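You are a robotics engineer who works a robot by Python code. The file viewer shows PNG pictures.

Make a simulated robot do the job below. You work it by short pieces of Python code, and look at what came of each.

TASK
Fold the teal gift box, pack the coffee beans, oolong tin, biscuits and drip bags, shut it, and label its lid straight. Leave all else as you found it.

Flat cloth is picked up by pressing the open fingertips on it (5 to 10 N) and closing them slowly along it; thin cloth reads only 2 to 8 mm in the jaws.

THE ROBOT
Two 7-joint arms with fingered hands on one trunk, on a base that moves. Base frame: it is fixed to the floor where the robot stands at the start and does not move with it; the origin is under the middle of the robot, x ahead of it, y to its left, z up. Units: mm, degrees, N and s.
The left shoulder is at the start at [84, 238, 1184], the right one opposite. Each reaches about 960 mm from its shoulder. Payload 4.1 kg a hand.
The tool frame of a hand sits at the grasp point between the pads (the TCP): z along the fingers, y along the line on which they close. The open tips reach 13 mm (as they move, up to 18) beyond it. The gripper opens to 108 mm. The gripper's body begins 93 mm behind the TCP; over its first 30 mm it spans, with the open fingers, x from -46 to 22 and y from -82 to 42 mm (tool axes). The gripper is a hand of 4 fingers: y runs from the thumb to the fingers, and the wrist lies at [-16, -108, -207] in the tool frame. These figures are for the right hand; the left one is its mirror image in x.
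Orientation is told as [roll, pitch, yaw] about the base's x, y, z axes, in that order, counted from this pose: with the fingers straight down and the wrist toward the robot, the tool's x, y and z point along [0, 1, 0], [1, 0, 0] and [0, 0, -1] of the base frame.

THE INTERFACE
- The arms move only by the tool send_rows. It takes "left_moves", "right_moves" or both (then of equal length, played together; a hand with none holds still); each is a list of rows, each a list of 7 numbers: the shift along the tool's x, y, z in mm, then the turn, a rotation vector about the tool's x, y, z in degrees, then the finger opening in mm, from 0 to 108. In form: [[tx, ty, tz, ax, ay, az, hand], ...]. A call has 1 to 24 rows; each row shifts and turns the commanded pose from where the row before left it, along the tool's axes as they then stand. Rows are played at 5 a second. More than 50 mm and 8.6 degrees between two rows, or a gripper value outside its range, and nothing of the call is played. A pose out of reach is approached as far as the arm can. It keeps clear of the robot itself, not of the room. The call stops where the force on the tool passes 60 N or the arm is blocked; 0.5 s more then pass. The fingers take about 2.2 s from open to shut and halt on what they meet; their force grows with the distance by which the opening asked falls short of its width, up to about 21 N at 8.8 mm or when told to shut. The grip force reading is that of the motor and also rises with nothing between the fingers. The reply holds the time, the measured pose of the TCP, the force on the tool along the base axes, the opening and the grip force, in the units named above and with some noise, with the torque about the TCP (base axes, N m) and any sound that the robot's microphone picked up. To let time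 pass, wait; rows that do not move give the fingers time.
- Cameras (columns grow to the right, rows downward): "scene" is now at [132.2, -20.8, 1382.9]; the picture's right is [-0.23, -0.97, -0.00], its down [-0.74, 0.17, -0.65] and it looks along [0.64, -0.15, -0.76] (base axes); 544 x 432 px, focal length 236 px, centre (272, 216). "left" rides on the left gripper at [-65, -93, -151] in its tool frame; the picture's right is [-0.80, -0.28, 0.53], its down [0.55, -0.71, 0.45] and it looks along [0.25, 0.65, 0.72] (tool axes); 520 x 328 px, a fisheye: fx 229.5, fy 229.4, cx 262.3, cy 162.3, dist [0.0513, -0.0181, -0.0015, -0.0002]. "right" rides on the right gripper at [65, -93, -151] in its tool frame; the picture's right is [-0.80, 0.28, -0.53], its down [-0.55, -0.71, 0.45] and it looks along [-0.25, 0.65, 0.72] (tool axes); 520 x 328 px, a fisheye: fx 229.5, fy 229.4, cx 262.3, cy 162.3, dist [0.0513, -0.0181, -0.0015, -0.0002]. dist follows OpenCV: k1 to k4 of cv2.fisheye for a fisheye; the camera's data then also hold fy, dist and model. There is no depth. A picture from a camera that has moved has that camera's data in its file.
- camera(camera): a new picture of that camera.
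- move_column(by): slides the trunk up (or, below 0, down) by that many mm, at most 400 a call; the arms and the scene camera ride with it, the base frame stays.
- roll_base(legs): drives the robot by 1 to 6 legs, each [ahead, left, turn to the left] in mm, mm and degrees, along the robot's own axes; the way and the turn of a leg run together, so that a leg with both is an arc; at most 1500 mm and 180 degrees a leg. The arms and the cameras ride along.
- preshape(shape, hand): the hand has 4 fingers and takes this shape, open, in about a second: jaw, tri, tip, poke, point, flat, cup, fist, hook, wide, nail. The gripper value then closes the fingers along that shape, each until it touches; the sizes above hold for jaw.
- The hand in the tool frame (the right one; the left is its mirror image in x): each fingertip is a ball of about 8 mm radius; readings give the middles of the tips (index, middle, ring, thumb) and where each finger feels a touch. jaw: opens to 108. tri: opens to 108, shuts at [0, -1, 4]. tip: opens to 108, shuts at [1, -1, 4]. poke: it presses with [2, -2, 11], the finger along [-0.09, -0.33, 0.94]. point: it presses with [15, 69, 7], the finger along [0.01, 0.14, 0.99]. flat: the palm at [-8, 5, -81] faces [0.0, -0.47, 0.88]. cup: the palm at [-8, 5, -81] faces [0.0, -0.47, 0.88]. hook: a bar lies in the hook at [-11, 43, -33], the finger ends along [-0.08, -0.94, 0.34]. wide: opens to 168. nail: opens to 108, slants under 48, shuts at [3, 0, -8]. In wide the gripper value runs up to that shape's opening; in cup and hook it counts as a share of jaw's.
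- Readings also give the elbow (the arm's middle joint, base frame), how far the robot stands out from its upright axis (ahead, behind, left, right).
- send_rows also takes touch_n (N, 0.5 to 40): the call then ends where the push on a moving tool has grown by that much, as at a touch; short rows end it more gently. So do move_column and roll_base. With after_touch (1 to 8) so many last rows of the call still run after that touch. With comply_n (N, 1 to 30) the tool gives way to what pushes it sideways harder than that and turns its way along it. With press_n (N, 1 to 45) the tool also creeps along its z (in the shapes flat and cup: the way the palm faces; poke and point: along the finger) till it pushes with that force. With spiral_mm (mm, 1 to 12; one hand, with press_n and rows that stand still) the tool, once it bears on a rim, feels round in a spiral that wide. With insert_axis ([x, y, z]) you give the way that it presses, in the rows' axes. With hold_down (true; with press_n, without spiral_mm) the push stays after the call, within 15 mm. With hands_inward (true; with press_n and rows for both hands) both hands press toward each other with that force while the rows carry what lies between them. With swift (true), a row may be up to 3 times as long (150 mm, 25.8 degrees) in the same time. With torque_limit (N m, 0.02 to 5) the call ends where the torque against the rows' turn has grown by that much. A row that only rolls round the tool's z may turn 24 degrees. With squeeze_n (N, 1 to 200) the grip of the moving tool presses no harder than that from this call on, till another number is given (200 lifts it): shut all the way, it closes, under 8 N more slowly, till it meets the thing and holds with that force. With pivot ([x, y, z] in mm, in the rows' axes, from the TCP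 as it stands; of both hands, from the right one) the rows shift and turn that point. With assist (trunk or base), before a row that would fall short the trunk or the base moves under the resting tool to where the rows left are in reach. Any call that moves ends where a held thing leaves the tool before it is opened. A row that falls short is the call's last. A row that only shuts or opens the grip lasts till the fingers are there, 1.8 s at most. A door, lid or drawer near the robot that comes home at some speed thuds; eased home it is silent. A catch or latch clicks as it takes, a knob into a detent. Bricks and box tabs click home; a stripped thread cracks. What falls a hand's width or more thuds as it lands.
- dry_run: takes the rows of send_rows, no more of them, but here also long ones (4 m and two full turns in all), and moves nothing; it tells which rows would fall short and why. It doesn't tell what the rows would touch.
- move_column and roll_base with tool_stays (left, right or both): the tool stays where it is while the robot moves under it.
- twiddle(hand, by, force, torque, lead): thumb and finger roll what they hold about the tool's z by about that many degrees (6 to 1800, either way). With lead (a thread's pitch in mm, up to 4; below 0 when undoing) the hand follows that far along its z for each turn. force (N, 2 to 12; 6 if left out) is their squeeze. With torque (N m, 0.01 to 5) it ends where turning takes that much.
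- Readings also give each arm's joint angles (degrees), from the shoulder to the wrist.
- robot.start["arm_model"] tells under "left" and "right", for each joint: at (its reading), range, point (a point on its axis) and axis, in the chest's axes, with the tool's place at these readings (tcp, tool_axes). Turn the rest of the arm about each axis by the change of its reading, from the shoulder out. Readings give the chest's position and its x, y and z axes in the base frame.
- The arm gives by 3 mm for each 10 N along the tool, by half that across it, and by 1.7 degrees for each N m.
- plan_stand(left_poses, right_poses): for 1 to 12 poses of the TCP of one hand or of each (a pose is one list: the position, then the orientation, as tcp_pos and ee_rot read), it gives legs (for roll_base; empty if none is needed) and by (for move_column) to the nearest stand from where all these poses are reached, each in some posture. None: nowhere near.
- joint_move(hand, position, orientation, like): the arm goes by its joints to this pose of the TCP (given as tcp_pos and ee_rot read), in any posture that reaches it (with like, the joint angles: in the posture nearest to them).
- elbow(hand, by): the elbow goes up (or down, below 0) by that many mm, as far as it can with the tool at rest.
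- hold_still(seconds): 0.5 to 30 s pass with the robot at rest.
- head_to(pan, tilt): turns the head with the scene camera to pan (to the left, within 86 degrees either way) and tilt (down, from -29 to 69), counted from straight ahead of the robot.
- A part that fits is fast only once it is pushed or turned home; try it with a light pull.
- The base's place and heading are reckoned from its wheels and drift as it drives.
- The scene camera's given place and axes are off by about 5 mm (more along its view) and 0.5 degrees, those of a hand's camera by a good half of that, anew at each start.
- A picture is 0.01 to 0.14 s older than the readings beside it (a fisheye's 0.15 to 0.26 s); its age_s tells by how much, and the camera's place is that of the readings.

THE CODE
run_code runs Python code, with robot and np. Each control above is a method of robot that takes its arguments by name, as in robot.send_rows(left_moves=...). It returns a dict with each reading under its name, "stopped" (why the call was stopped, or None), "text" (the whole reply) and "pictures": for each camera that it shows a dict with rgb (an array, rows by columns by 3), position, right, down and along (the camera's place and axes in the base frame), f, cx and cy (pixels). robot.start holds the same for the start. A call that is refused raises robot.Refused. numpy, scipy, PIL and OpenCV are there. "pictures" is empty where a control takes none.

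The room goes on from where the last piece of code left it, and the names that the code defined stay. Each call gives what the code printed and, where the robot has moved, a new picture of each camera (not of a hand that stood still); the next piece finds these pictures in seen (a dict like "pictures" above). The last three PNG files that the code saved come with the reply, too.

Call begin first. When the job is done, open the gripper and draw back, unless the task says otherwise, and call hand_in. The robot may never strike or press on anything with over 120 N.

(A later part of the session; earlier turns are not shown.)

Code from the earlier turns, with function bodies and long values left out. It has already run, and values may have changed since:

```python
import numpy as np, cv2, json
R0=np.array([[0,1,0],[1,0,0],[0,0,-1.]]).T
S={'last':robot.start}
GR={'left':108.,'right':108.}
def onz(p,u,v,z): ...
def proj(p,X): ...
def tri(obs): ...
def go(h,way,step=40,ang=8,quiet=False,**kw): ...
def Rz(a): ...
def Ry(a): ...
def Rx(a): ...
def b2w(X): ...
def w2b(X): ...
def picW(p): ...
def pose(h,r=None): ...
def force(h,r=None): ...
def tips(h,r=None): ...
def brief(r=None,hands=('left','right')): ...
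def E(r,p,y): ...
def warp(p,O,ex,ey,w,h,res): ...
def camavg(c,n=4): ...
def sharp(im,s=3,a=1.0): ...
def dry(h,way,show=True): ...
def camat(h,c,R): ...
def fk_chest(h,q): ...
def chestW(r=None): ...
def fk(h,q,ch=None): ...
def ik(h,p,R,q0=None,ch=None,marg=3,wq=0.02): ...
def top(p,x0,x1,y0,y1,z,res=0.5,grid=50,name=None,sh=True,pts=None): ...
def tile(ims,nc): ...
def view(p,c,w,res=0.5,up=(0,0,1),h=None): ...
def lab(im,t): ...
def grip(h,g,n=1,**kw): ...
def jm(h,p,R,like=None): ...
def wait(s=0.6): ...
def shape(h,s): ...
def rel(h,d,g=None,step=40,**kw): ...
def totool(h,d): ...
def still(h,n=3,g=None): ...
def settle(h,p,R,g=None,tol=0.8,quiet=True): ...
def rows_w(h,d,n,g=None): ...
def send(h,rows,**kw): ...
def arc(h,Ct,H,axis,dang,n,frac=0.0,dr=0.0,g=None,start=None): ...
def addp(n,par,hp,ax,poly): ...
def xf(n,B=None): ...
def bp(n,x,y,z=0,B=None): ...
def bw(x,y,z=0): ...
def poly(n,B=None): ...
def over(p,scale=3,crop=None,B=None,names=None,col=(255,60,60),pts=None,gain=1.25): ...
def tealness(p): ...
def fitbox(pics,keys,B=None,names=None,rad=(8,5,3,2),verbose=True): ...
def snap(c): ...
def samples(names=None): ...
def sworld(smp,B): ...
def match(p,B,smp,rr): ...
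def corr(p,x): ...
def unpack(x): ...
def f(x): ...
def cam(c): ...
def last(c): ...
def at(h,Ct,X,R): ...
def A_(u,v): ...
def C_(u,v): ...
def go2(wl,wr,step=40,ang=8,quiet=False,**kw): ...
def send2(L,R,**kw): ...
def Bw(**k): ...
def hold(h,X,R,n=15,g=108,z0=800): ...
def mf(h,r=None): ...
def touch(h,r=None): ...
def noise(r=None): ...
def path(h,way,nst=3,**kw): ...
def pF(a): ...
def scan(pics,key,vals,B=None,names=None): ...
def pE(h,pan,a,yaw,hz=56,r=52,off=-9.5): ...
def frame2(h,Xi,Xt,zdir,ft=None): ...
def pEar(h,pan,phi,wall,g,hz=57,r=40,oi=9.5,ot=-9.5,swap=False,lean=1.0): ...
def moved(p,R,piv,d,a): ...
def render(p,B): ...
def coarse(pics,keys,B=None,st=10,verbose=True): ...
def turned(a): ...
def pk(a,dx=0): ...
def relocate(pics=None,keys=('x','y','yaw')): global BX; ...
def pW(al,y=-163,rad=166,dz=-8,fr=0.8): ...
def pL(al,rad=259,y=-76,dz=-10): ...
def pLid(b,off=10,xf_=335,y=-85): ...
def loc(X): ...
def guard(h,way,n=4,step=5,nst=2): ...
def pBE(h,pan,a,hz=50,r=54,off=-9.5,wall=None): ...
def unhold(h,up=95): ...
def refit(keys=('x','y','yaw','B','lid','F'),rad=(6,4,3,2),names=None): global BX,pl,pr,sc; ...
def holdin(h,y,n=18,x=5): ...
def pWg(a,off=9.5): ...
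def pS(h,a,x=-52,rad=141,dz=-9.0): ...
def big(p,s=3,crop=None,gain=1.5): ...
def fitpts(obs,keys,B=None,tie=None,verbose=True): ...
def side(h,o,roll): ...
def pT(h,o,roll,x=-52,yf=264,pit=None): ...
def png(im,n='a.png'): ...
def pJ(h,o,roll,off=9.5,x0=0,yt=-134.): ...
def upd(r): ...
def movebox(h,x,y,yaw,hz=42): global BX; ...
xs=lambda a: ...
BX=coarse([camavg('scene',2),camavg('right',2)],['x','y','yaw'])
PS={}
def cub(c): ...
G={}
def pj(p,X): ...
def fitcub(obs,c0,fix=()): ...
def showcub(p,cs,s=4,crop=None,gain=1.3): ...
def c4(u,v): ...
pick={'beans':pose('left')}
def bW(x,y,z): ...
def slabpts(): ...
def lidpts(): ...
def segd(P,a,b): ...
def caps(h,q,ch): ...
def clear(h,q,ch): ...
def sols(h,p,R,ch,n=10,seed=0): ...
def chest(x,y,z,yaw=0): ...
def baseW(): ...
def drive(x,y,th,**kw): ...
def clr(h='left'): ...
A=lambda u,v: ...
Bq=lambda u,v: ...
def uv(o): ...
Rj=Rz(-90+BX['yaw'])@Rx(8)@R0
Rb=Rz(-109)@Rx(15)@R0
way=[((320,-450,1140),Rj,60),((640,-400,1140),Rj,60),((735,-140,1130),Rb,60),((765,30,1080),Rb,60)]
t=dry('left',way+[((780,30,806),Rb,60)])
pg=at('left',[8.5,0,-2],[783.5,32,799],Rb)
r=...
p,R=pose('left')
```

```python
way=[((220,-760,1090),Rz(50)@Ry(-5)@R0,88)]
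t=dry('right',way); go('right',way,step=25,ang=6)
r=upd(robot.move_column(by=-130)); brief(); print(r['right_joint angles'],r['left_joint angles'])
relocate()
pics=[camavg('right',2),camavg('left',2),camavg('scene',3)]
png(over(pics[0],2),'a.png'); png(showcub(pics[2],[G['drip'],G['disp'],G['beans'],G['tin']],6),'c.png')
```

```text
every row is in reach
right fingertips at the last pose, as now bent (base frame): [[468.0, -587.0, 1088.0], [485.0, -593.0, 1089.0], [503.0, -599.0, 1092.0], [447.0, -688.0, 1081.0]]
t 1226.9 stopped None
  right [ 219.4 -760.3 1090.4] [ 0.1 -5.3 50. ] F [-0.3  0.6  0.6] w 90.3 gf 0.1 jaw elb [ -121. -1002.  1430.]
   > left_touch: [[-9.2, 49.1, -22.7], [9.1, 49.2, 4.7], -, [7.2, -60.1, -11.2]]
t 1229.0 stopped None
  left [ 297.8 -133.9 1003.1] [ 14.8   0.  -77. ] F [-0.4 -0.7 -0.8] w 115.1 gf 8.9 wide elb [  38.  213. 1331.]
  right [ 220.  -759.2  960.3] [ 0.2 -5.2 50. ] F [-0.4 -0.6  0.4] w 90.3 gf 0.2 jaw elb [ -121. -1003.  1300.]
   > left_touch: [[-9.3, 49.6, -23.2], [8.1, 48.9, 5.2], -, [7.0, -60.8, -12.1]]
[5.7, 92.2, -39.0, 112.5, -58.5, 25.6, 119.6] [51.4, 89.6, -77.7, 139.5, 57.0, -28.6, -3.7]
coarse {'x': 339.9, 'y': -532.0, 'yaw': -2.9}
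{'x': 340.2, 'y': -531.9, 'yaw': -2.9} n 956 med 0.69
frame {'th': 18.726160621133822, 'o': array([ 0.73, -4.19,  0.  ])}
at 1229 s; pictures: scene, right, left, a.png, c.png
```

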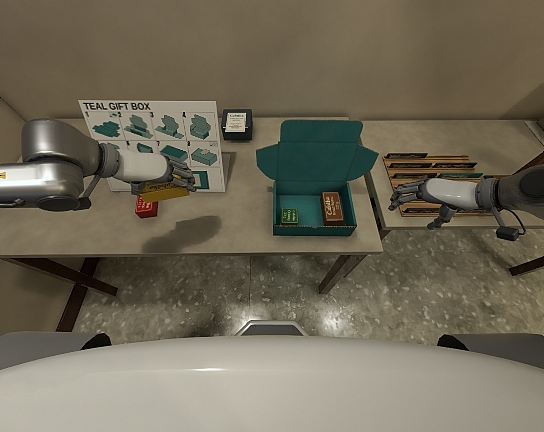

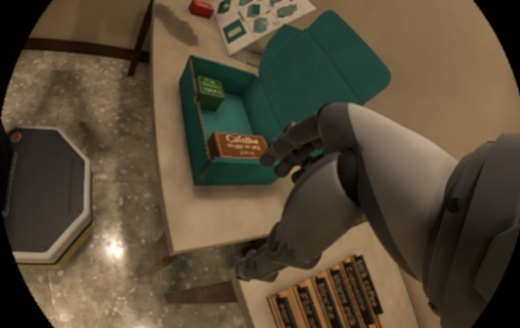

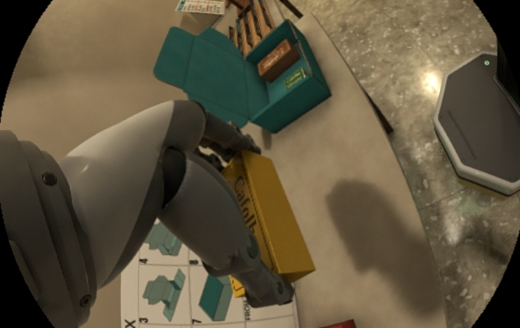

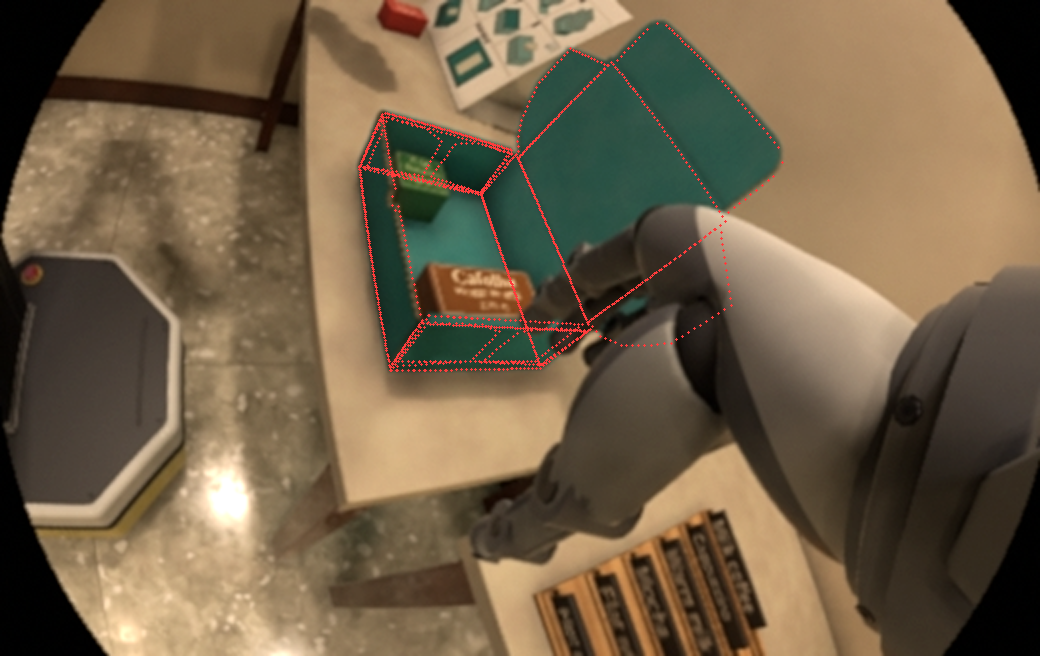

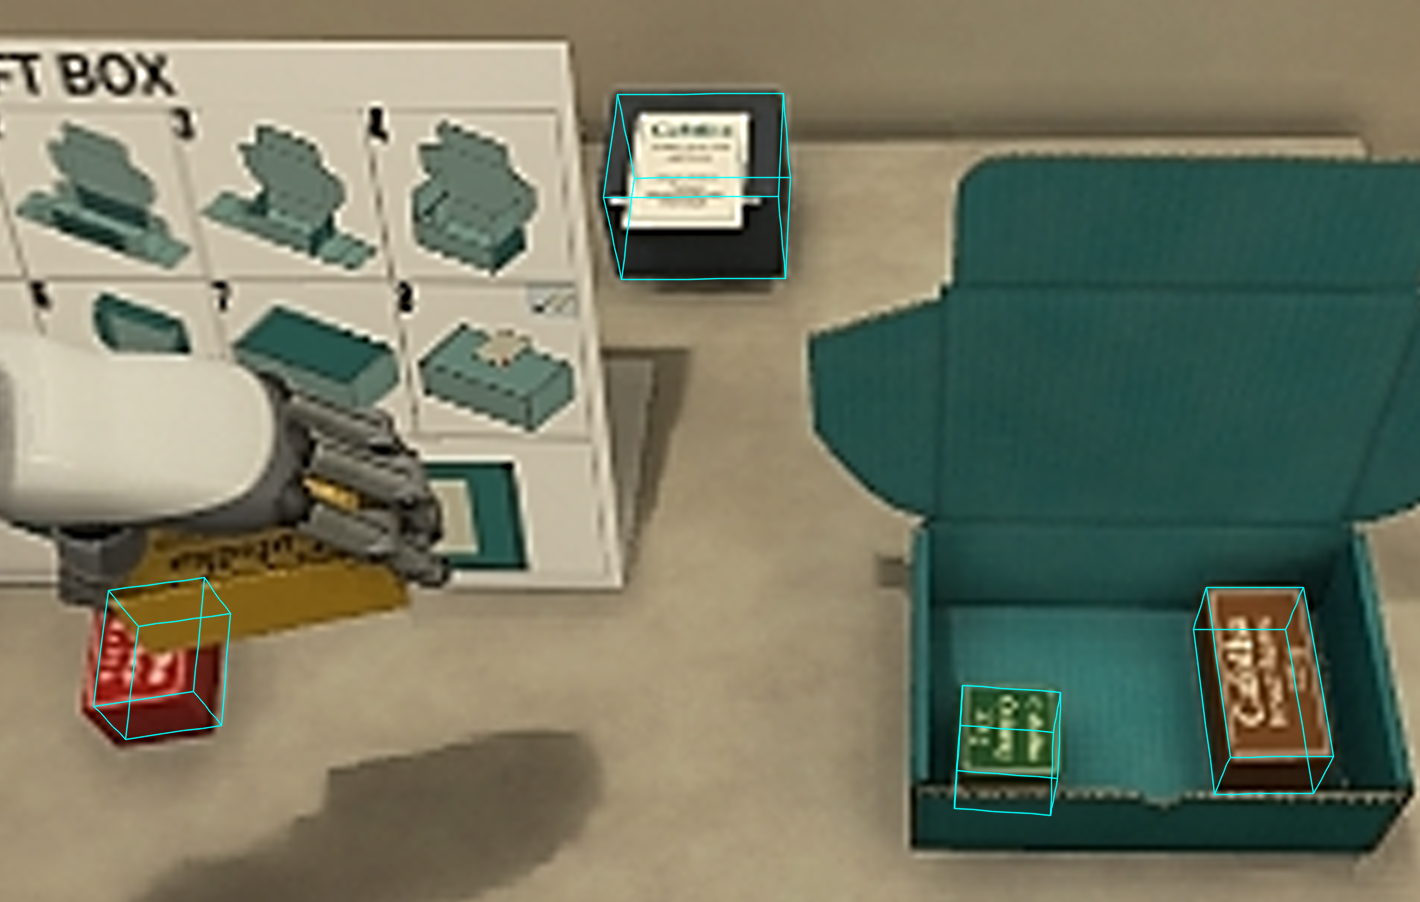

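```python
pp,Rp=pick['bisc']; c=G['bisc']
K=(cub(c)-pp)@Rp   # corners in tool frame at pick
p,R=pose('left')
def showpts(pic,K,s=4,gain=1.5):
    im=np.ascontiguousarray(big(pic,s,None,gain)); allp=[]
    for i,j in [(0,1),(1,2),(2,3),(3,0),(4,5),(5,6),(6,7),(7,4),(0,4),(1,5),(2,6),(3,7)]:
        P=np.array([pj(pic,K[i]+(K[j]-K[i])*t) for t in np.linspace(0,1,6)]); allp.append(P)
        cv2.polylines(im,[np.round(((P+.5)*s-.5)).astype(np.int32)],False,(0,255,255),1,cv2.LINE_AA)
    A=np.concatenate(allp); lo=np.maximum(A.min(0)-20,0); hi=A.max(0)+20
    x0,y0,x1,y1=[int(k*s) for k in (lo[0],lo[1],hi[0],hi[1])]; print(x0,y0); return im[y0:y1,x0:x1]
png(showpts(pics[1],p+K@R.T,5),'a.png'); png(showpts(pics[2],p+K@R.T,10),'b.png')
```

```text
942 607
1202 1497
at 1229 s; pictures: a.png, b.png
```

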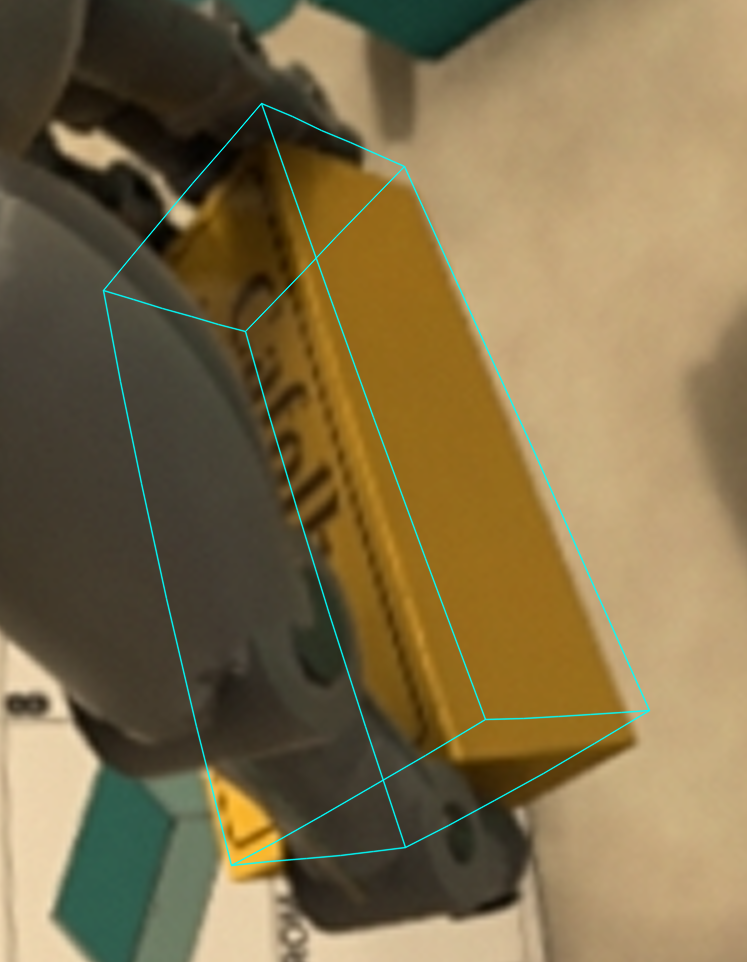

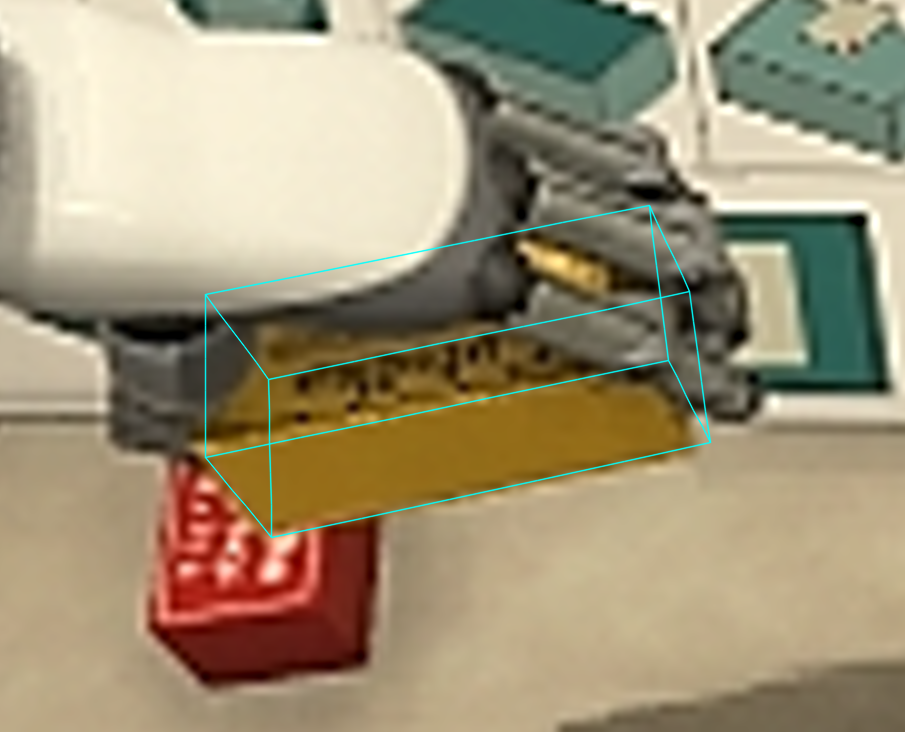

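```python
Rd=Rz(-65)@Rx(15)@R0
pd=at('left',[8.5,-5,-2],[335,-160,799],Rd)
t=dry('left',[(pd+[0,0,40],Rd,90)])
go('left',[(pd+[0,0,40],Rd,90)],step=20,ang=4); clr()
r=guard('left',[(pd+[0,0,10],Rd,90)],n=2,step=5); print(r['stopped'])
if not r['stopped']: r=guard('left',[(pd+[0,0,-4],Rd,90)],n=1.5,step=1.5)
print(pose('left')[0],pd)
grip('left',134,3); print(touch('left'))
r=guard('left',[(pd+[0,0,90],Rd,134)],n=3,step=10)
PS['b2']=camavg('left',2)
grip('left',100,1); shape('left','jaw')
way=[((325,-165,900),E(0,0,-20),80),((325,-165,880),E(0,0,25),80)]
t=dry('left',way); go('left',way,step=20,ang=7); clr(); wait(0.5)
PS['b3']=camavg('left',2)
G['bisc']=np.array([335,-160,-65,110,52,35.])
png(showcub(PS['b2'],[G['bisc']],5,(250,120,420,328)),'a.png'); png(showcub(PS['b3'],[G['bisc']],5,(210,110,380,300)),'b.png')
```

```text
every row is in reach
left fingertips at the last pose, as now bent (base frame): [[404.0, -107.0, 829.0], [413.0, -92.0, 832.0], [426.0, -81.0, 841.0], [326.0, -4.0, 839.0]]
t 1231.9 stopped None
  left [ 328.3 -168.7  834. ] [ 14.7   0.1 -64.9] F [ 0.2 -0.9  0.2] w 115.8 gf 9.3 wide elb [  55.  174. 1151.]
   > left_touch: [[-8.0, 48.6, -22.1], [8.4, 49.1, 4.8], -, [5.9, -59.8, -7.7]]
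   clear card/lid/wall [163. 198. 540.] q [30.5, 63.7, -71.5, 119.7, 24.5, -34.7, 14.8] elbow [  56.  175. 1149.]
None
STOP stopped in row 8 (left hand): the force on the tool changed by as much as was asked; the commanded pose now lies on the row's line, as far along as the tool got
[ 329.76 -169.03  798.4 ] [ 330.14 -167.78  794.87]
None
every row is in reach
left fingertips at the last pose, as now bent (base frame): [[408.0, -24.0, 876.0], [399.0, -7.0, 877.0], [388.0, 6.0, 881.0], [313.0, -94.0, 879.0]]
t 1247.5 stopped None
  left [ 324.4 -164.7  882.1] [ 0.   0.1 25.2] F [ 0.1 -0.  -0.9] w 82.0 gf 0.1 jaw elb [  35.   80. 1021.]
   clear card/lid/wall [193. 183. 548.] q [19.4, 40.8, -52.3, 125.1, 2.7, -99.4, 87.7] elbow [  33.   82. 1022.]
at 1248 s; pictures: scene, left, a.png, b.png
```

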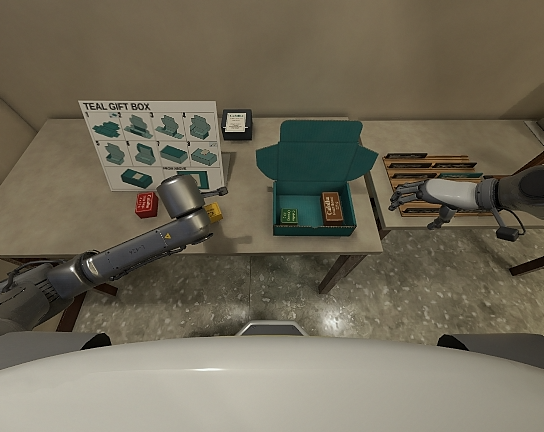

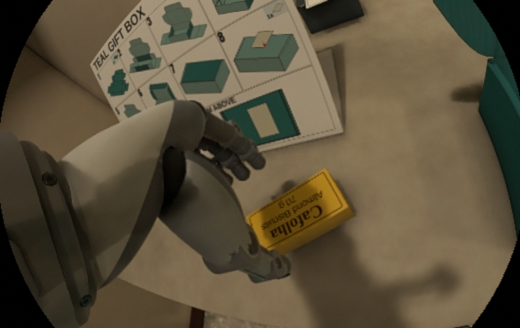

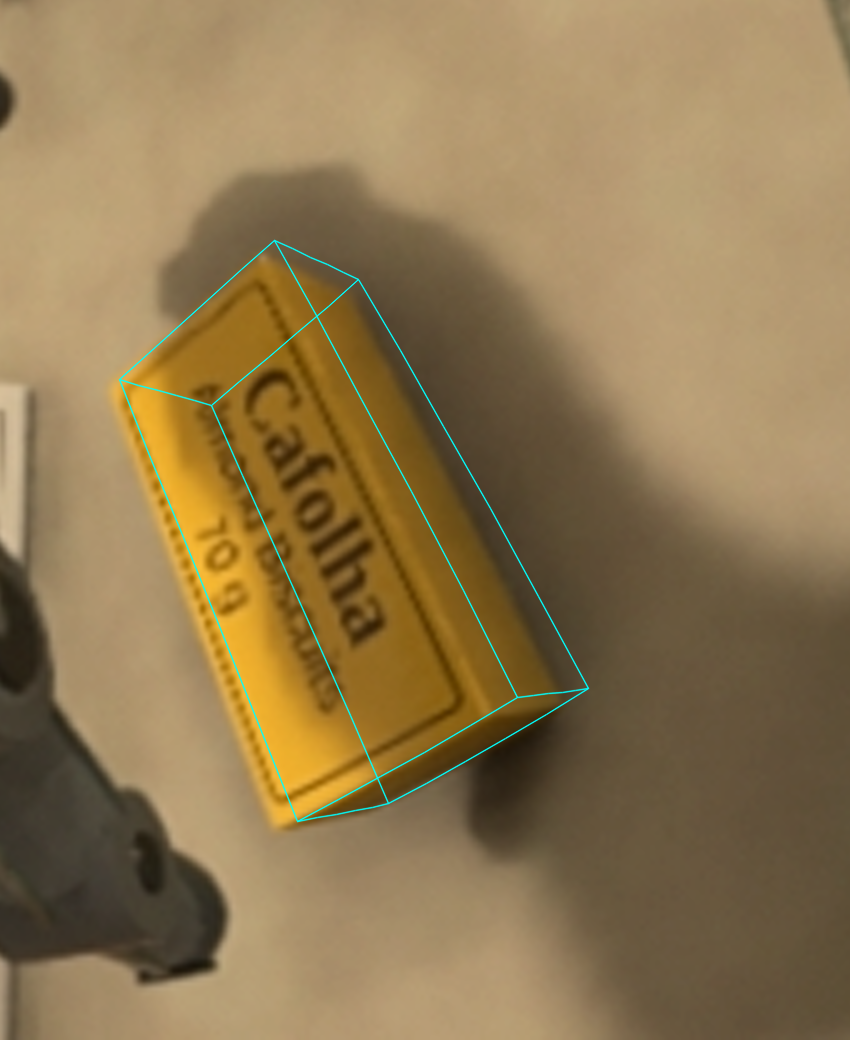

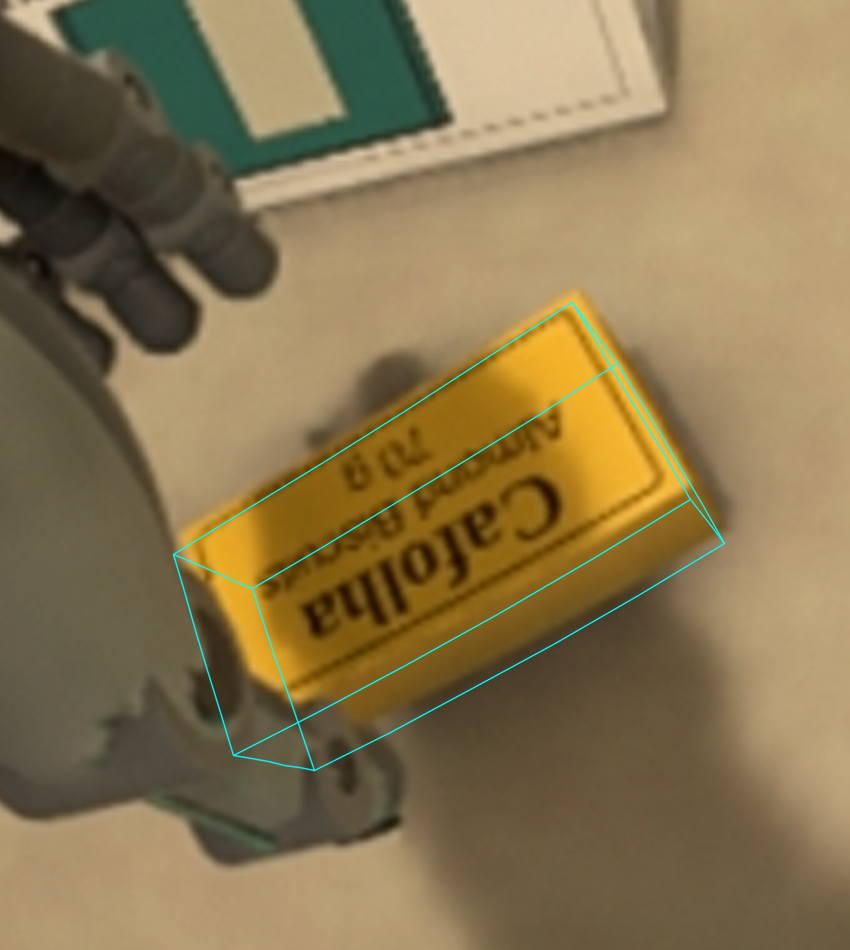

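```python
b2,b3=PS['b2'],PS['b3']
A=lambda u,v:(b2,u+250*5,v+120*5,5); Bq=lambda u,v:(b3,u+210*5,v+110*5,5)
G['bisc']=c=fitcub([A(265,250),A(107,385),A(278,830),A(487,720),A(563,700),A(352,287),Bq(583,287),Bq(177,533),Bq(693,487),Bq(724,530)],G['bisc'])
Rg=E(0,0,c[2]+90)
pg=at('left',[6,0,3.5],[c[0],c[1],780+c[5]-10],Rg); print(pg)
settle('left',pg+[0,0,40],Rg,70)
r=guard('left',[(pg,Rg,70)],n=2.5,step=5); print(r['stopped'])
if not r['stopped']:
    r=grip('left',0,3,squeeze_n=10); brief(hands=('left',)); pick['bisc']=pose('left')
    r=path('left',[(pg+[0,0,30],Rg,0)],step=8); print(mf('left'),touch('left'))
    pp,Rp=pick['bisc']; Ct=Rp.T@(np.array([c[0],c[1],780])-pp); Ct[1]=-0.7; print(Ct)
    Rl=E(0,0,-90+BX['yaw'])
    tgt=at('left',Ct,bW(17,14,783),Rl); print(tgt)
    way=[((310,-220,920),E(0,0,-10),0),((300,-420,920),E(0,0,-70),0),(tgt+[0,0,95],Rl,0)]
    t=dry('left',way+[(tgt,Rl,0)])
    if 'every row' in t:
        go('left',way,step=20,ang=5); settle('left',tgt+[0,0,95],Rl,0); clr()
        a=camavg('left',2); png(showcub(a,[G['tin'],G['beans']],4,(180,60,480,328)),'a.png')
        s=camavg('scene',2); png(showcub(s,[G['tin'],G['beans']],8,(250,140,380,250)),'b.png')
```

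```text
[ 340.  -159.   -66.7  111.5   52.2   33. ] rms 0.72 [1, 0, 3, 2, 6, 5, 0, 3, 1, 5]
[ 342.39 -164.53  806.47]
None
t 1254.7 stopped None
  left [ 344.  -166.6  807. ] [ 0.2 -0.  23.1] F [-0.   0.5 -0.4] w 46.0 gf 9.9 jaw elb [  27.   73. 1013.]
   > left_touch: [[-8.3, 24.4, 3.5], [9.7, 23.4, 3.6], [27.1, 23.8, 0.3], [3.2, -28.2, 3.2]]
[-0.1  0.1 -0.7] left_touch: [[-7.2, 24.1, 4.5], [9.9, 24.4, 3.8], [27.0, 24.1, -0.6], [3.0, -27.0, 3.0]]
[ 8.41 -0.7  27.03]
[ 355.42 -505.37  810.03]
every row is in reach
left fingertips at the last pose, as now bent (base frame): [[503.0, -398.0, 807.0], [520.0, -393.0, 808.0], [536.0, -388.0, 812.0], [495.0, -335.0, 809.0]]
t 1262.9 stopped None
  left [ 356.7 -503.5  907.2] [  0.3  -0.2 -91.3] F [-0.6  0.  -0.5] w 45.5 gf 10.3 jaw elb [ 249.  -73. 1165.]
   > left_touch: [[-9.4, 23.6, 3.8], [10.1, 24.1, 3.7], [27.2, 23.1, 0.3], [3.0, -27.8, 2.5]]
   clear card/lid/wall [229.  30. 457.] q [63.5, 25.6, -76.6, 97.5, 71.7, -47.6, -9.1] elbow [ 251.  -78. 1165.]
at 1265 s; pictures: scene, left, a.png, b.png
```

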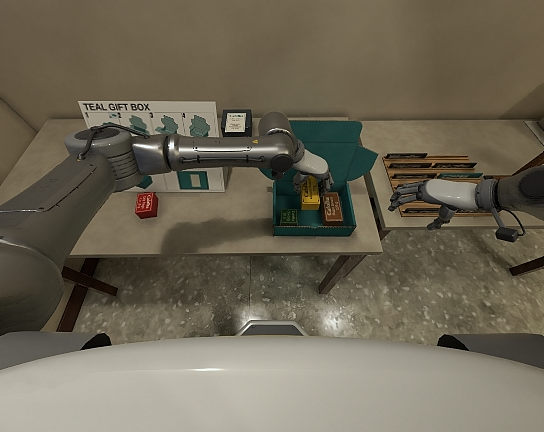

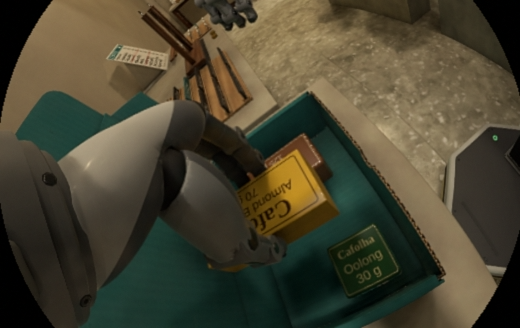

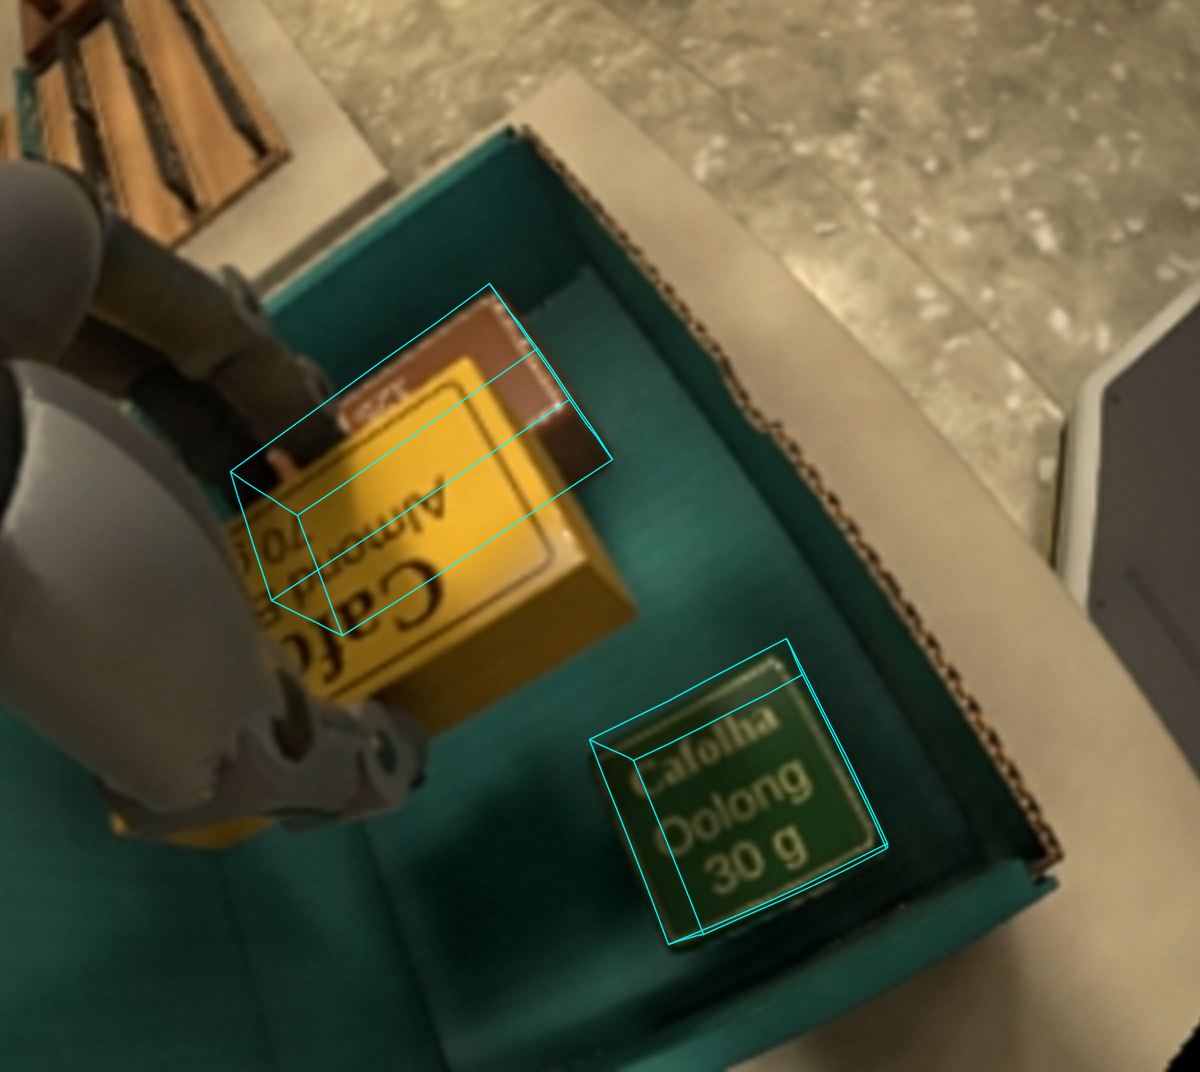

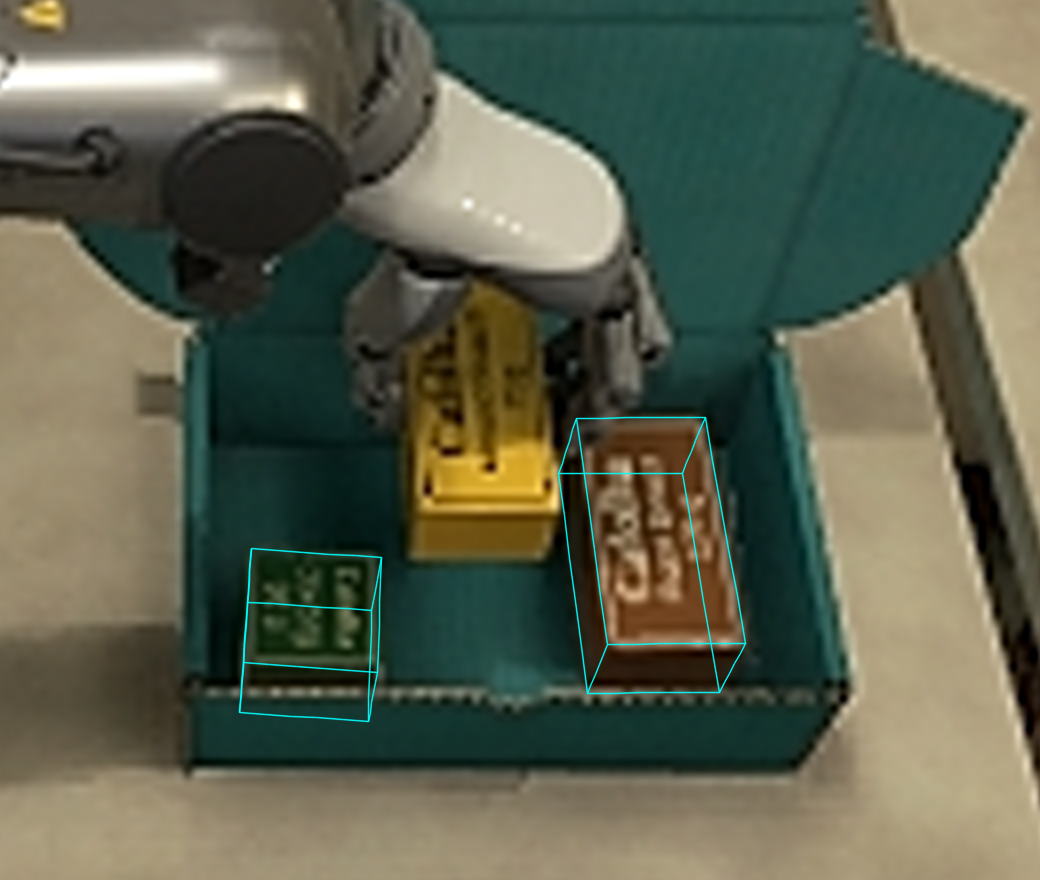

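```python
tgt=at('left',Ct,bW(18,16,783),Rl)
settle('left',tgt+[0,0,75],Rl,0)
r=guard('left',[(tgt+[0,0,8],Rl,0)],n=2.5,step=5); print(r['stopped'],pose('left')[0]-tgt,mf('left')); clr()
if not r['stopped']:
    r=guard('left',[(tgt+[0,0,-4],Rl,0)],n=1.5,step=1.5); print(pose('left')[0]-tgt,mf('left'))
    r=grip('left',55,3); print(touch('left'))
    r=guard('left',[(tgt+[0,0,70],Rl,55)],n=3,step=6); print(r['stopped'])
    G['bisc']=np.array([*bw(18,16)[:2],BX['yaw'],111,51,33,783])
    a=camavg('left',2); png(showcub(a,[G['tin'],G['beans'],G['bisc']],4,(180,60,480,328)),'a.png')
    s=camavg('scene',2); png(showcub(s,[G['tin'],G['beans'],G['bisc']],8,(250,140,380,250)),'b.png')
```

```text
None [-0.38  0.33  9.47] [ 0.2 -0.1 -0.7]
   clear card/lid/wall [193.  23. 455.] q [57.9, 21.2, -79.5, 87.6, 71.1, -42.6, -16.8] elbow [ 231.  -96. 1121.]
STOP stopped in row 7 (left hand): the force on the tool changed by as much as was asked; the commanded pose now lies on the row's line, as far along as the tool got
[0.19 0.14 1.47] [-0.2 -0.7 -1.2]
left_touch: [-, [10.1, 61.4, -16.5], -, -]
None
at 1279 s; pictures: scene, left, a.png, b.png
```

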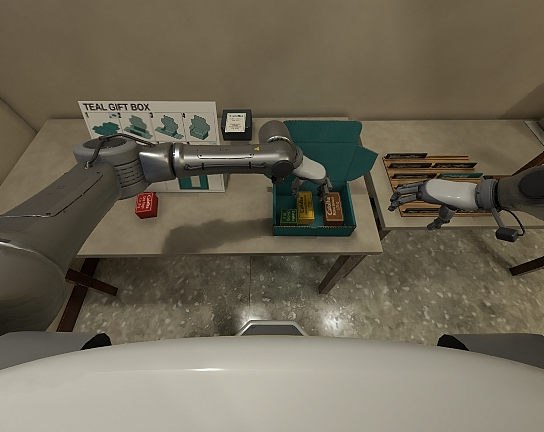

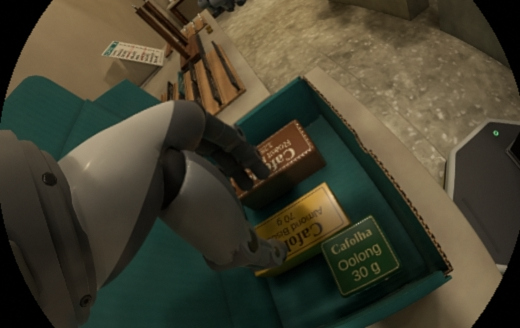

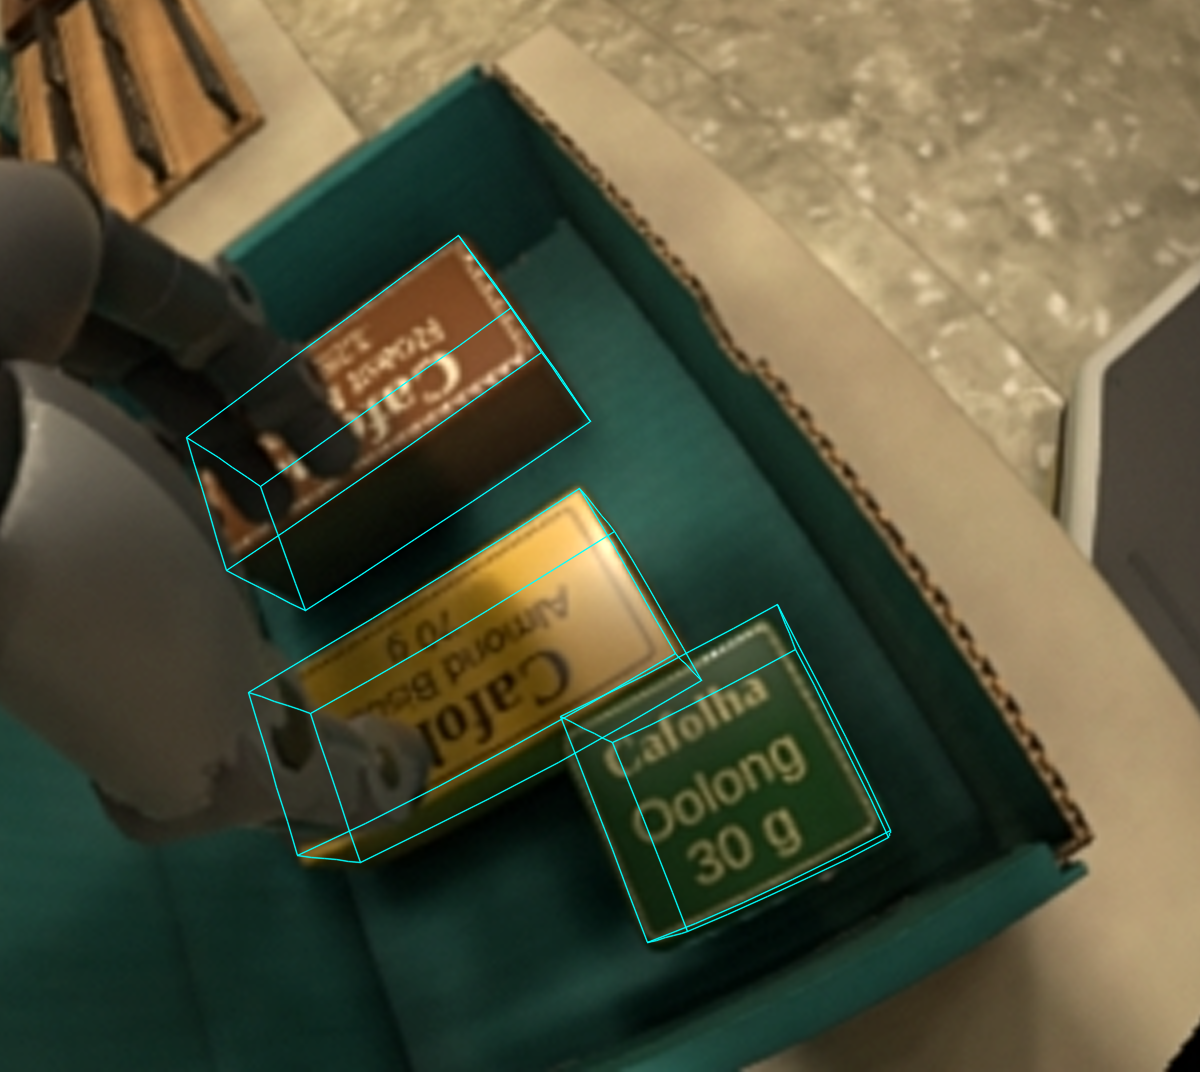

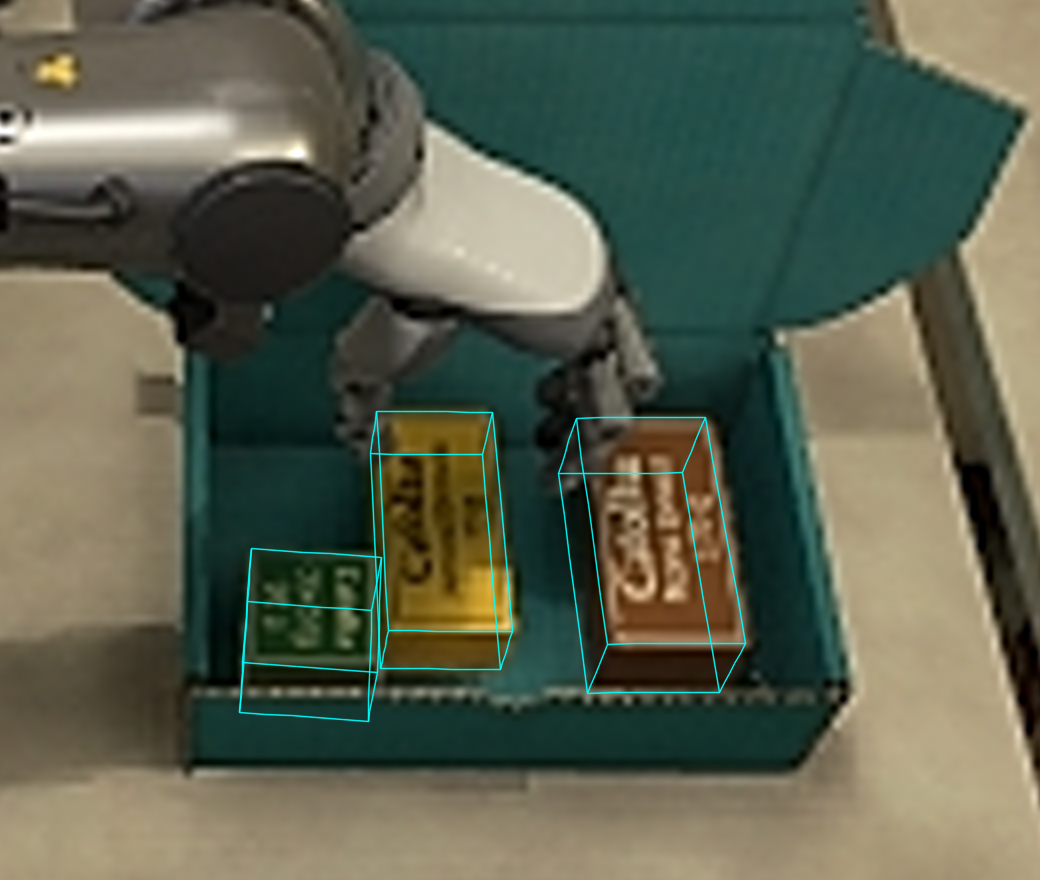

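```python
go('left',[(bW(0,30,920),E(0,0,-60),55),(bW(5,55,905),E(0,0,-10),55)],quiet=True); shape('left','poke')
Rp_=E(0,0,BX['yaw']-5); g=GR['left']
p,R=pose('left'); T=(tips('left')-p)@R; print(T,S['last']['left_gripper_width'])
p0=at('left',T[0],bW(18,57,806),Rp_)
settle('left',p0+[0,0,70],Rp_,g); p,R=pose('left'); print((tips('left')-p)@R)
r=guard('left',[(p0,Rp_,g)],n=2.5,step=5); clr(); print([np.round(loc(t),1) for t in tips('left')],mf('left'),touch('left'))
if not r['stopped']:
    r=path('left',[(at('left',T[0],bW(18,32,806),Rp_),Rp_,g)],step=3); print([np.round(loc(t),1) for t in tips('left')],touch('left'))
    a=camavg('left',2); png(showcub(a,[G['beans'],np.array([*bw(18,-2)[:2],BX['yaw'],111,51,33,783])],4,(180,60,480,328)),'a.png')
```

```text
[[ -2.2   5.7   4.8]
 [ 10.2  -4.4 -49.3]
 [ 26.2  -6.7 -55.9]
 [ -5.6  -1.6 -42.2]] 0.3
[[ -2.    0.    4.1]
 [  9.4  -4.1 -51. ]
 [ 27.1  -7.7 -60.3]
 [ -6.   -2.7 -44.4]]
STOP stopped in row 10 (left hand): the force on the tool changed by as much as was asked; the commanded pose now lies on the row's line, as far along as the tool got
   clear card/lid/wall [240.  70. 509.] q [38.8, 14.0, -70.8, 97.7, 4.2, -84.7, 77.4] elbow [ 143. -110. 1016.]
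[array([11.6, 58. , 54.3]), array([  8.4,  69.7, 109.4]), array([  6.3,  87.7, 118.7]), array([  8.5,  54.3, 102.8])] [ 0.3 -0.   0.3] left_touch: [[-5.1, 4.0, 12.5], -, -, -]
at 1288 s; pictures: scene, left
```

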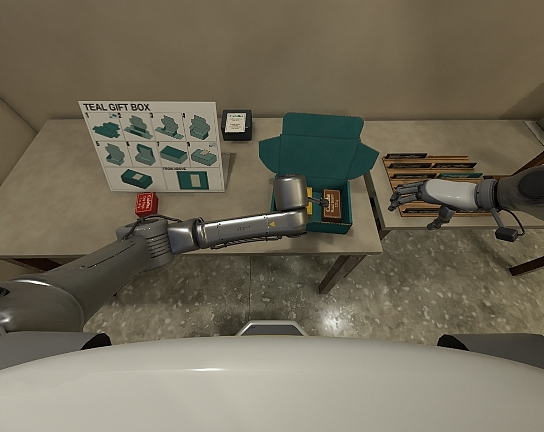

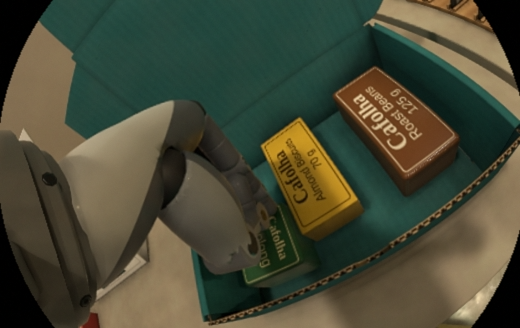

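```python
r=guard('left',[(pose('left')[0]+[-10,0,70],Rp_,g)],n=3,step=8); wait(0.5)
pics=[camavg('right',2),camavg('left',2),camavg('scene',2)]
B0=dict(BX)
B=coarse(pics,['x','y','yaw']); BX=fitbox(pics,['x','y','yaw','B','lid','F'],B=B,rad=(5,3,2))
png(over(pics[0],4,(150,0,400,200)),'a.png'); png(over(pics[1],3),'b.png')
PS['in1']=pics
```

```text
coarse {'x': 362.9, 'y': -518.2, 'yaw': -7.4}
{'x': 362.9, 'y': -516.4, 'yaw': -7.3, 'B': 83.7, 'lid': -0.8, 'F': 89.9} n 682 med 0.52
at 1292 s; pictures: scene, left, a.png, b.png
```

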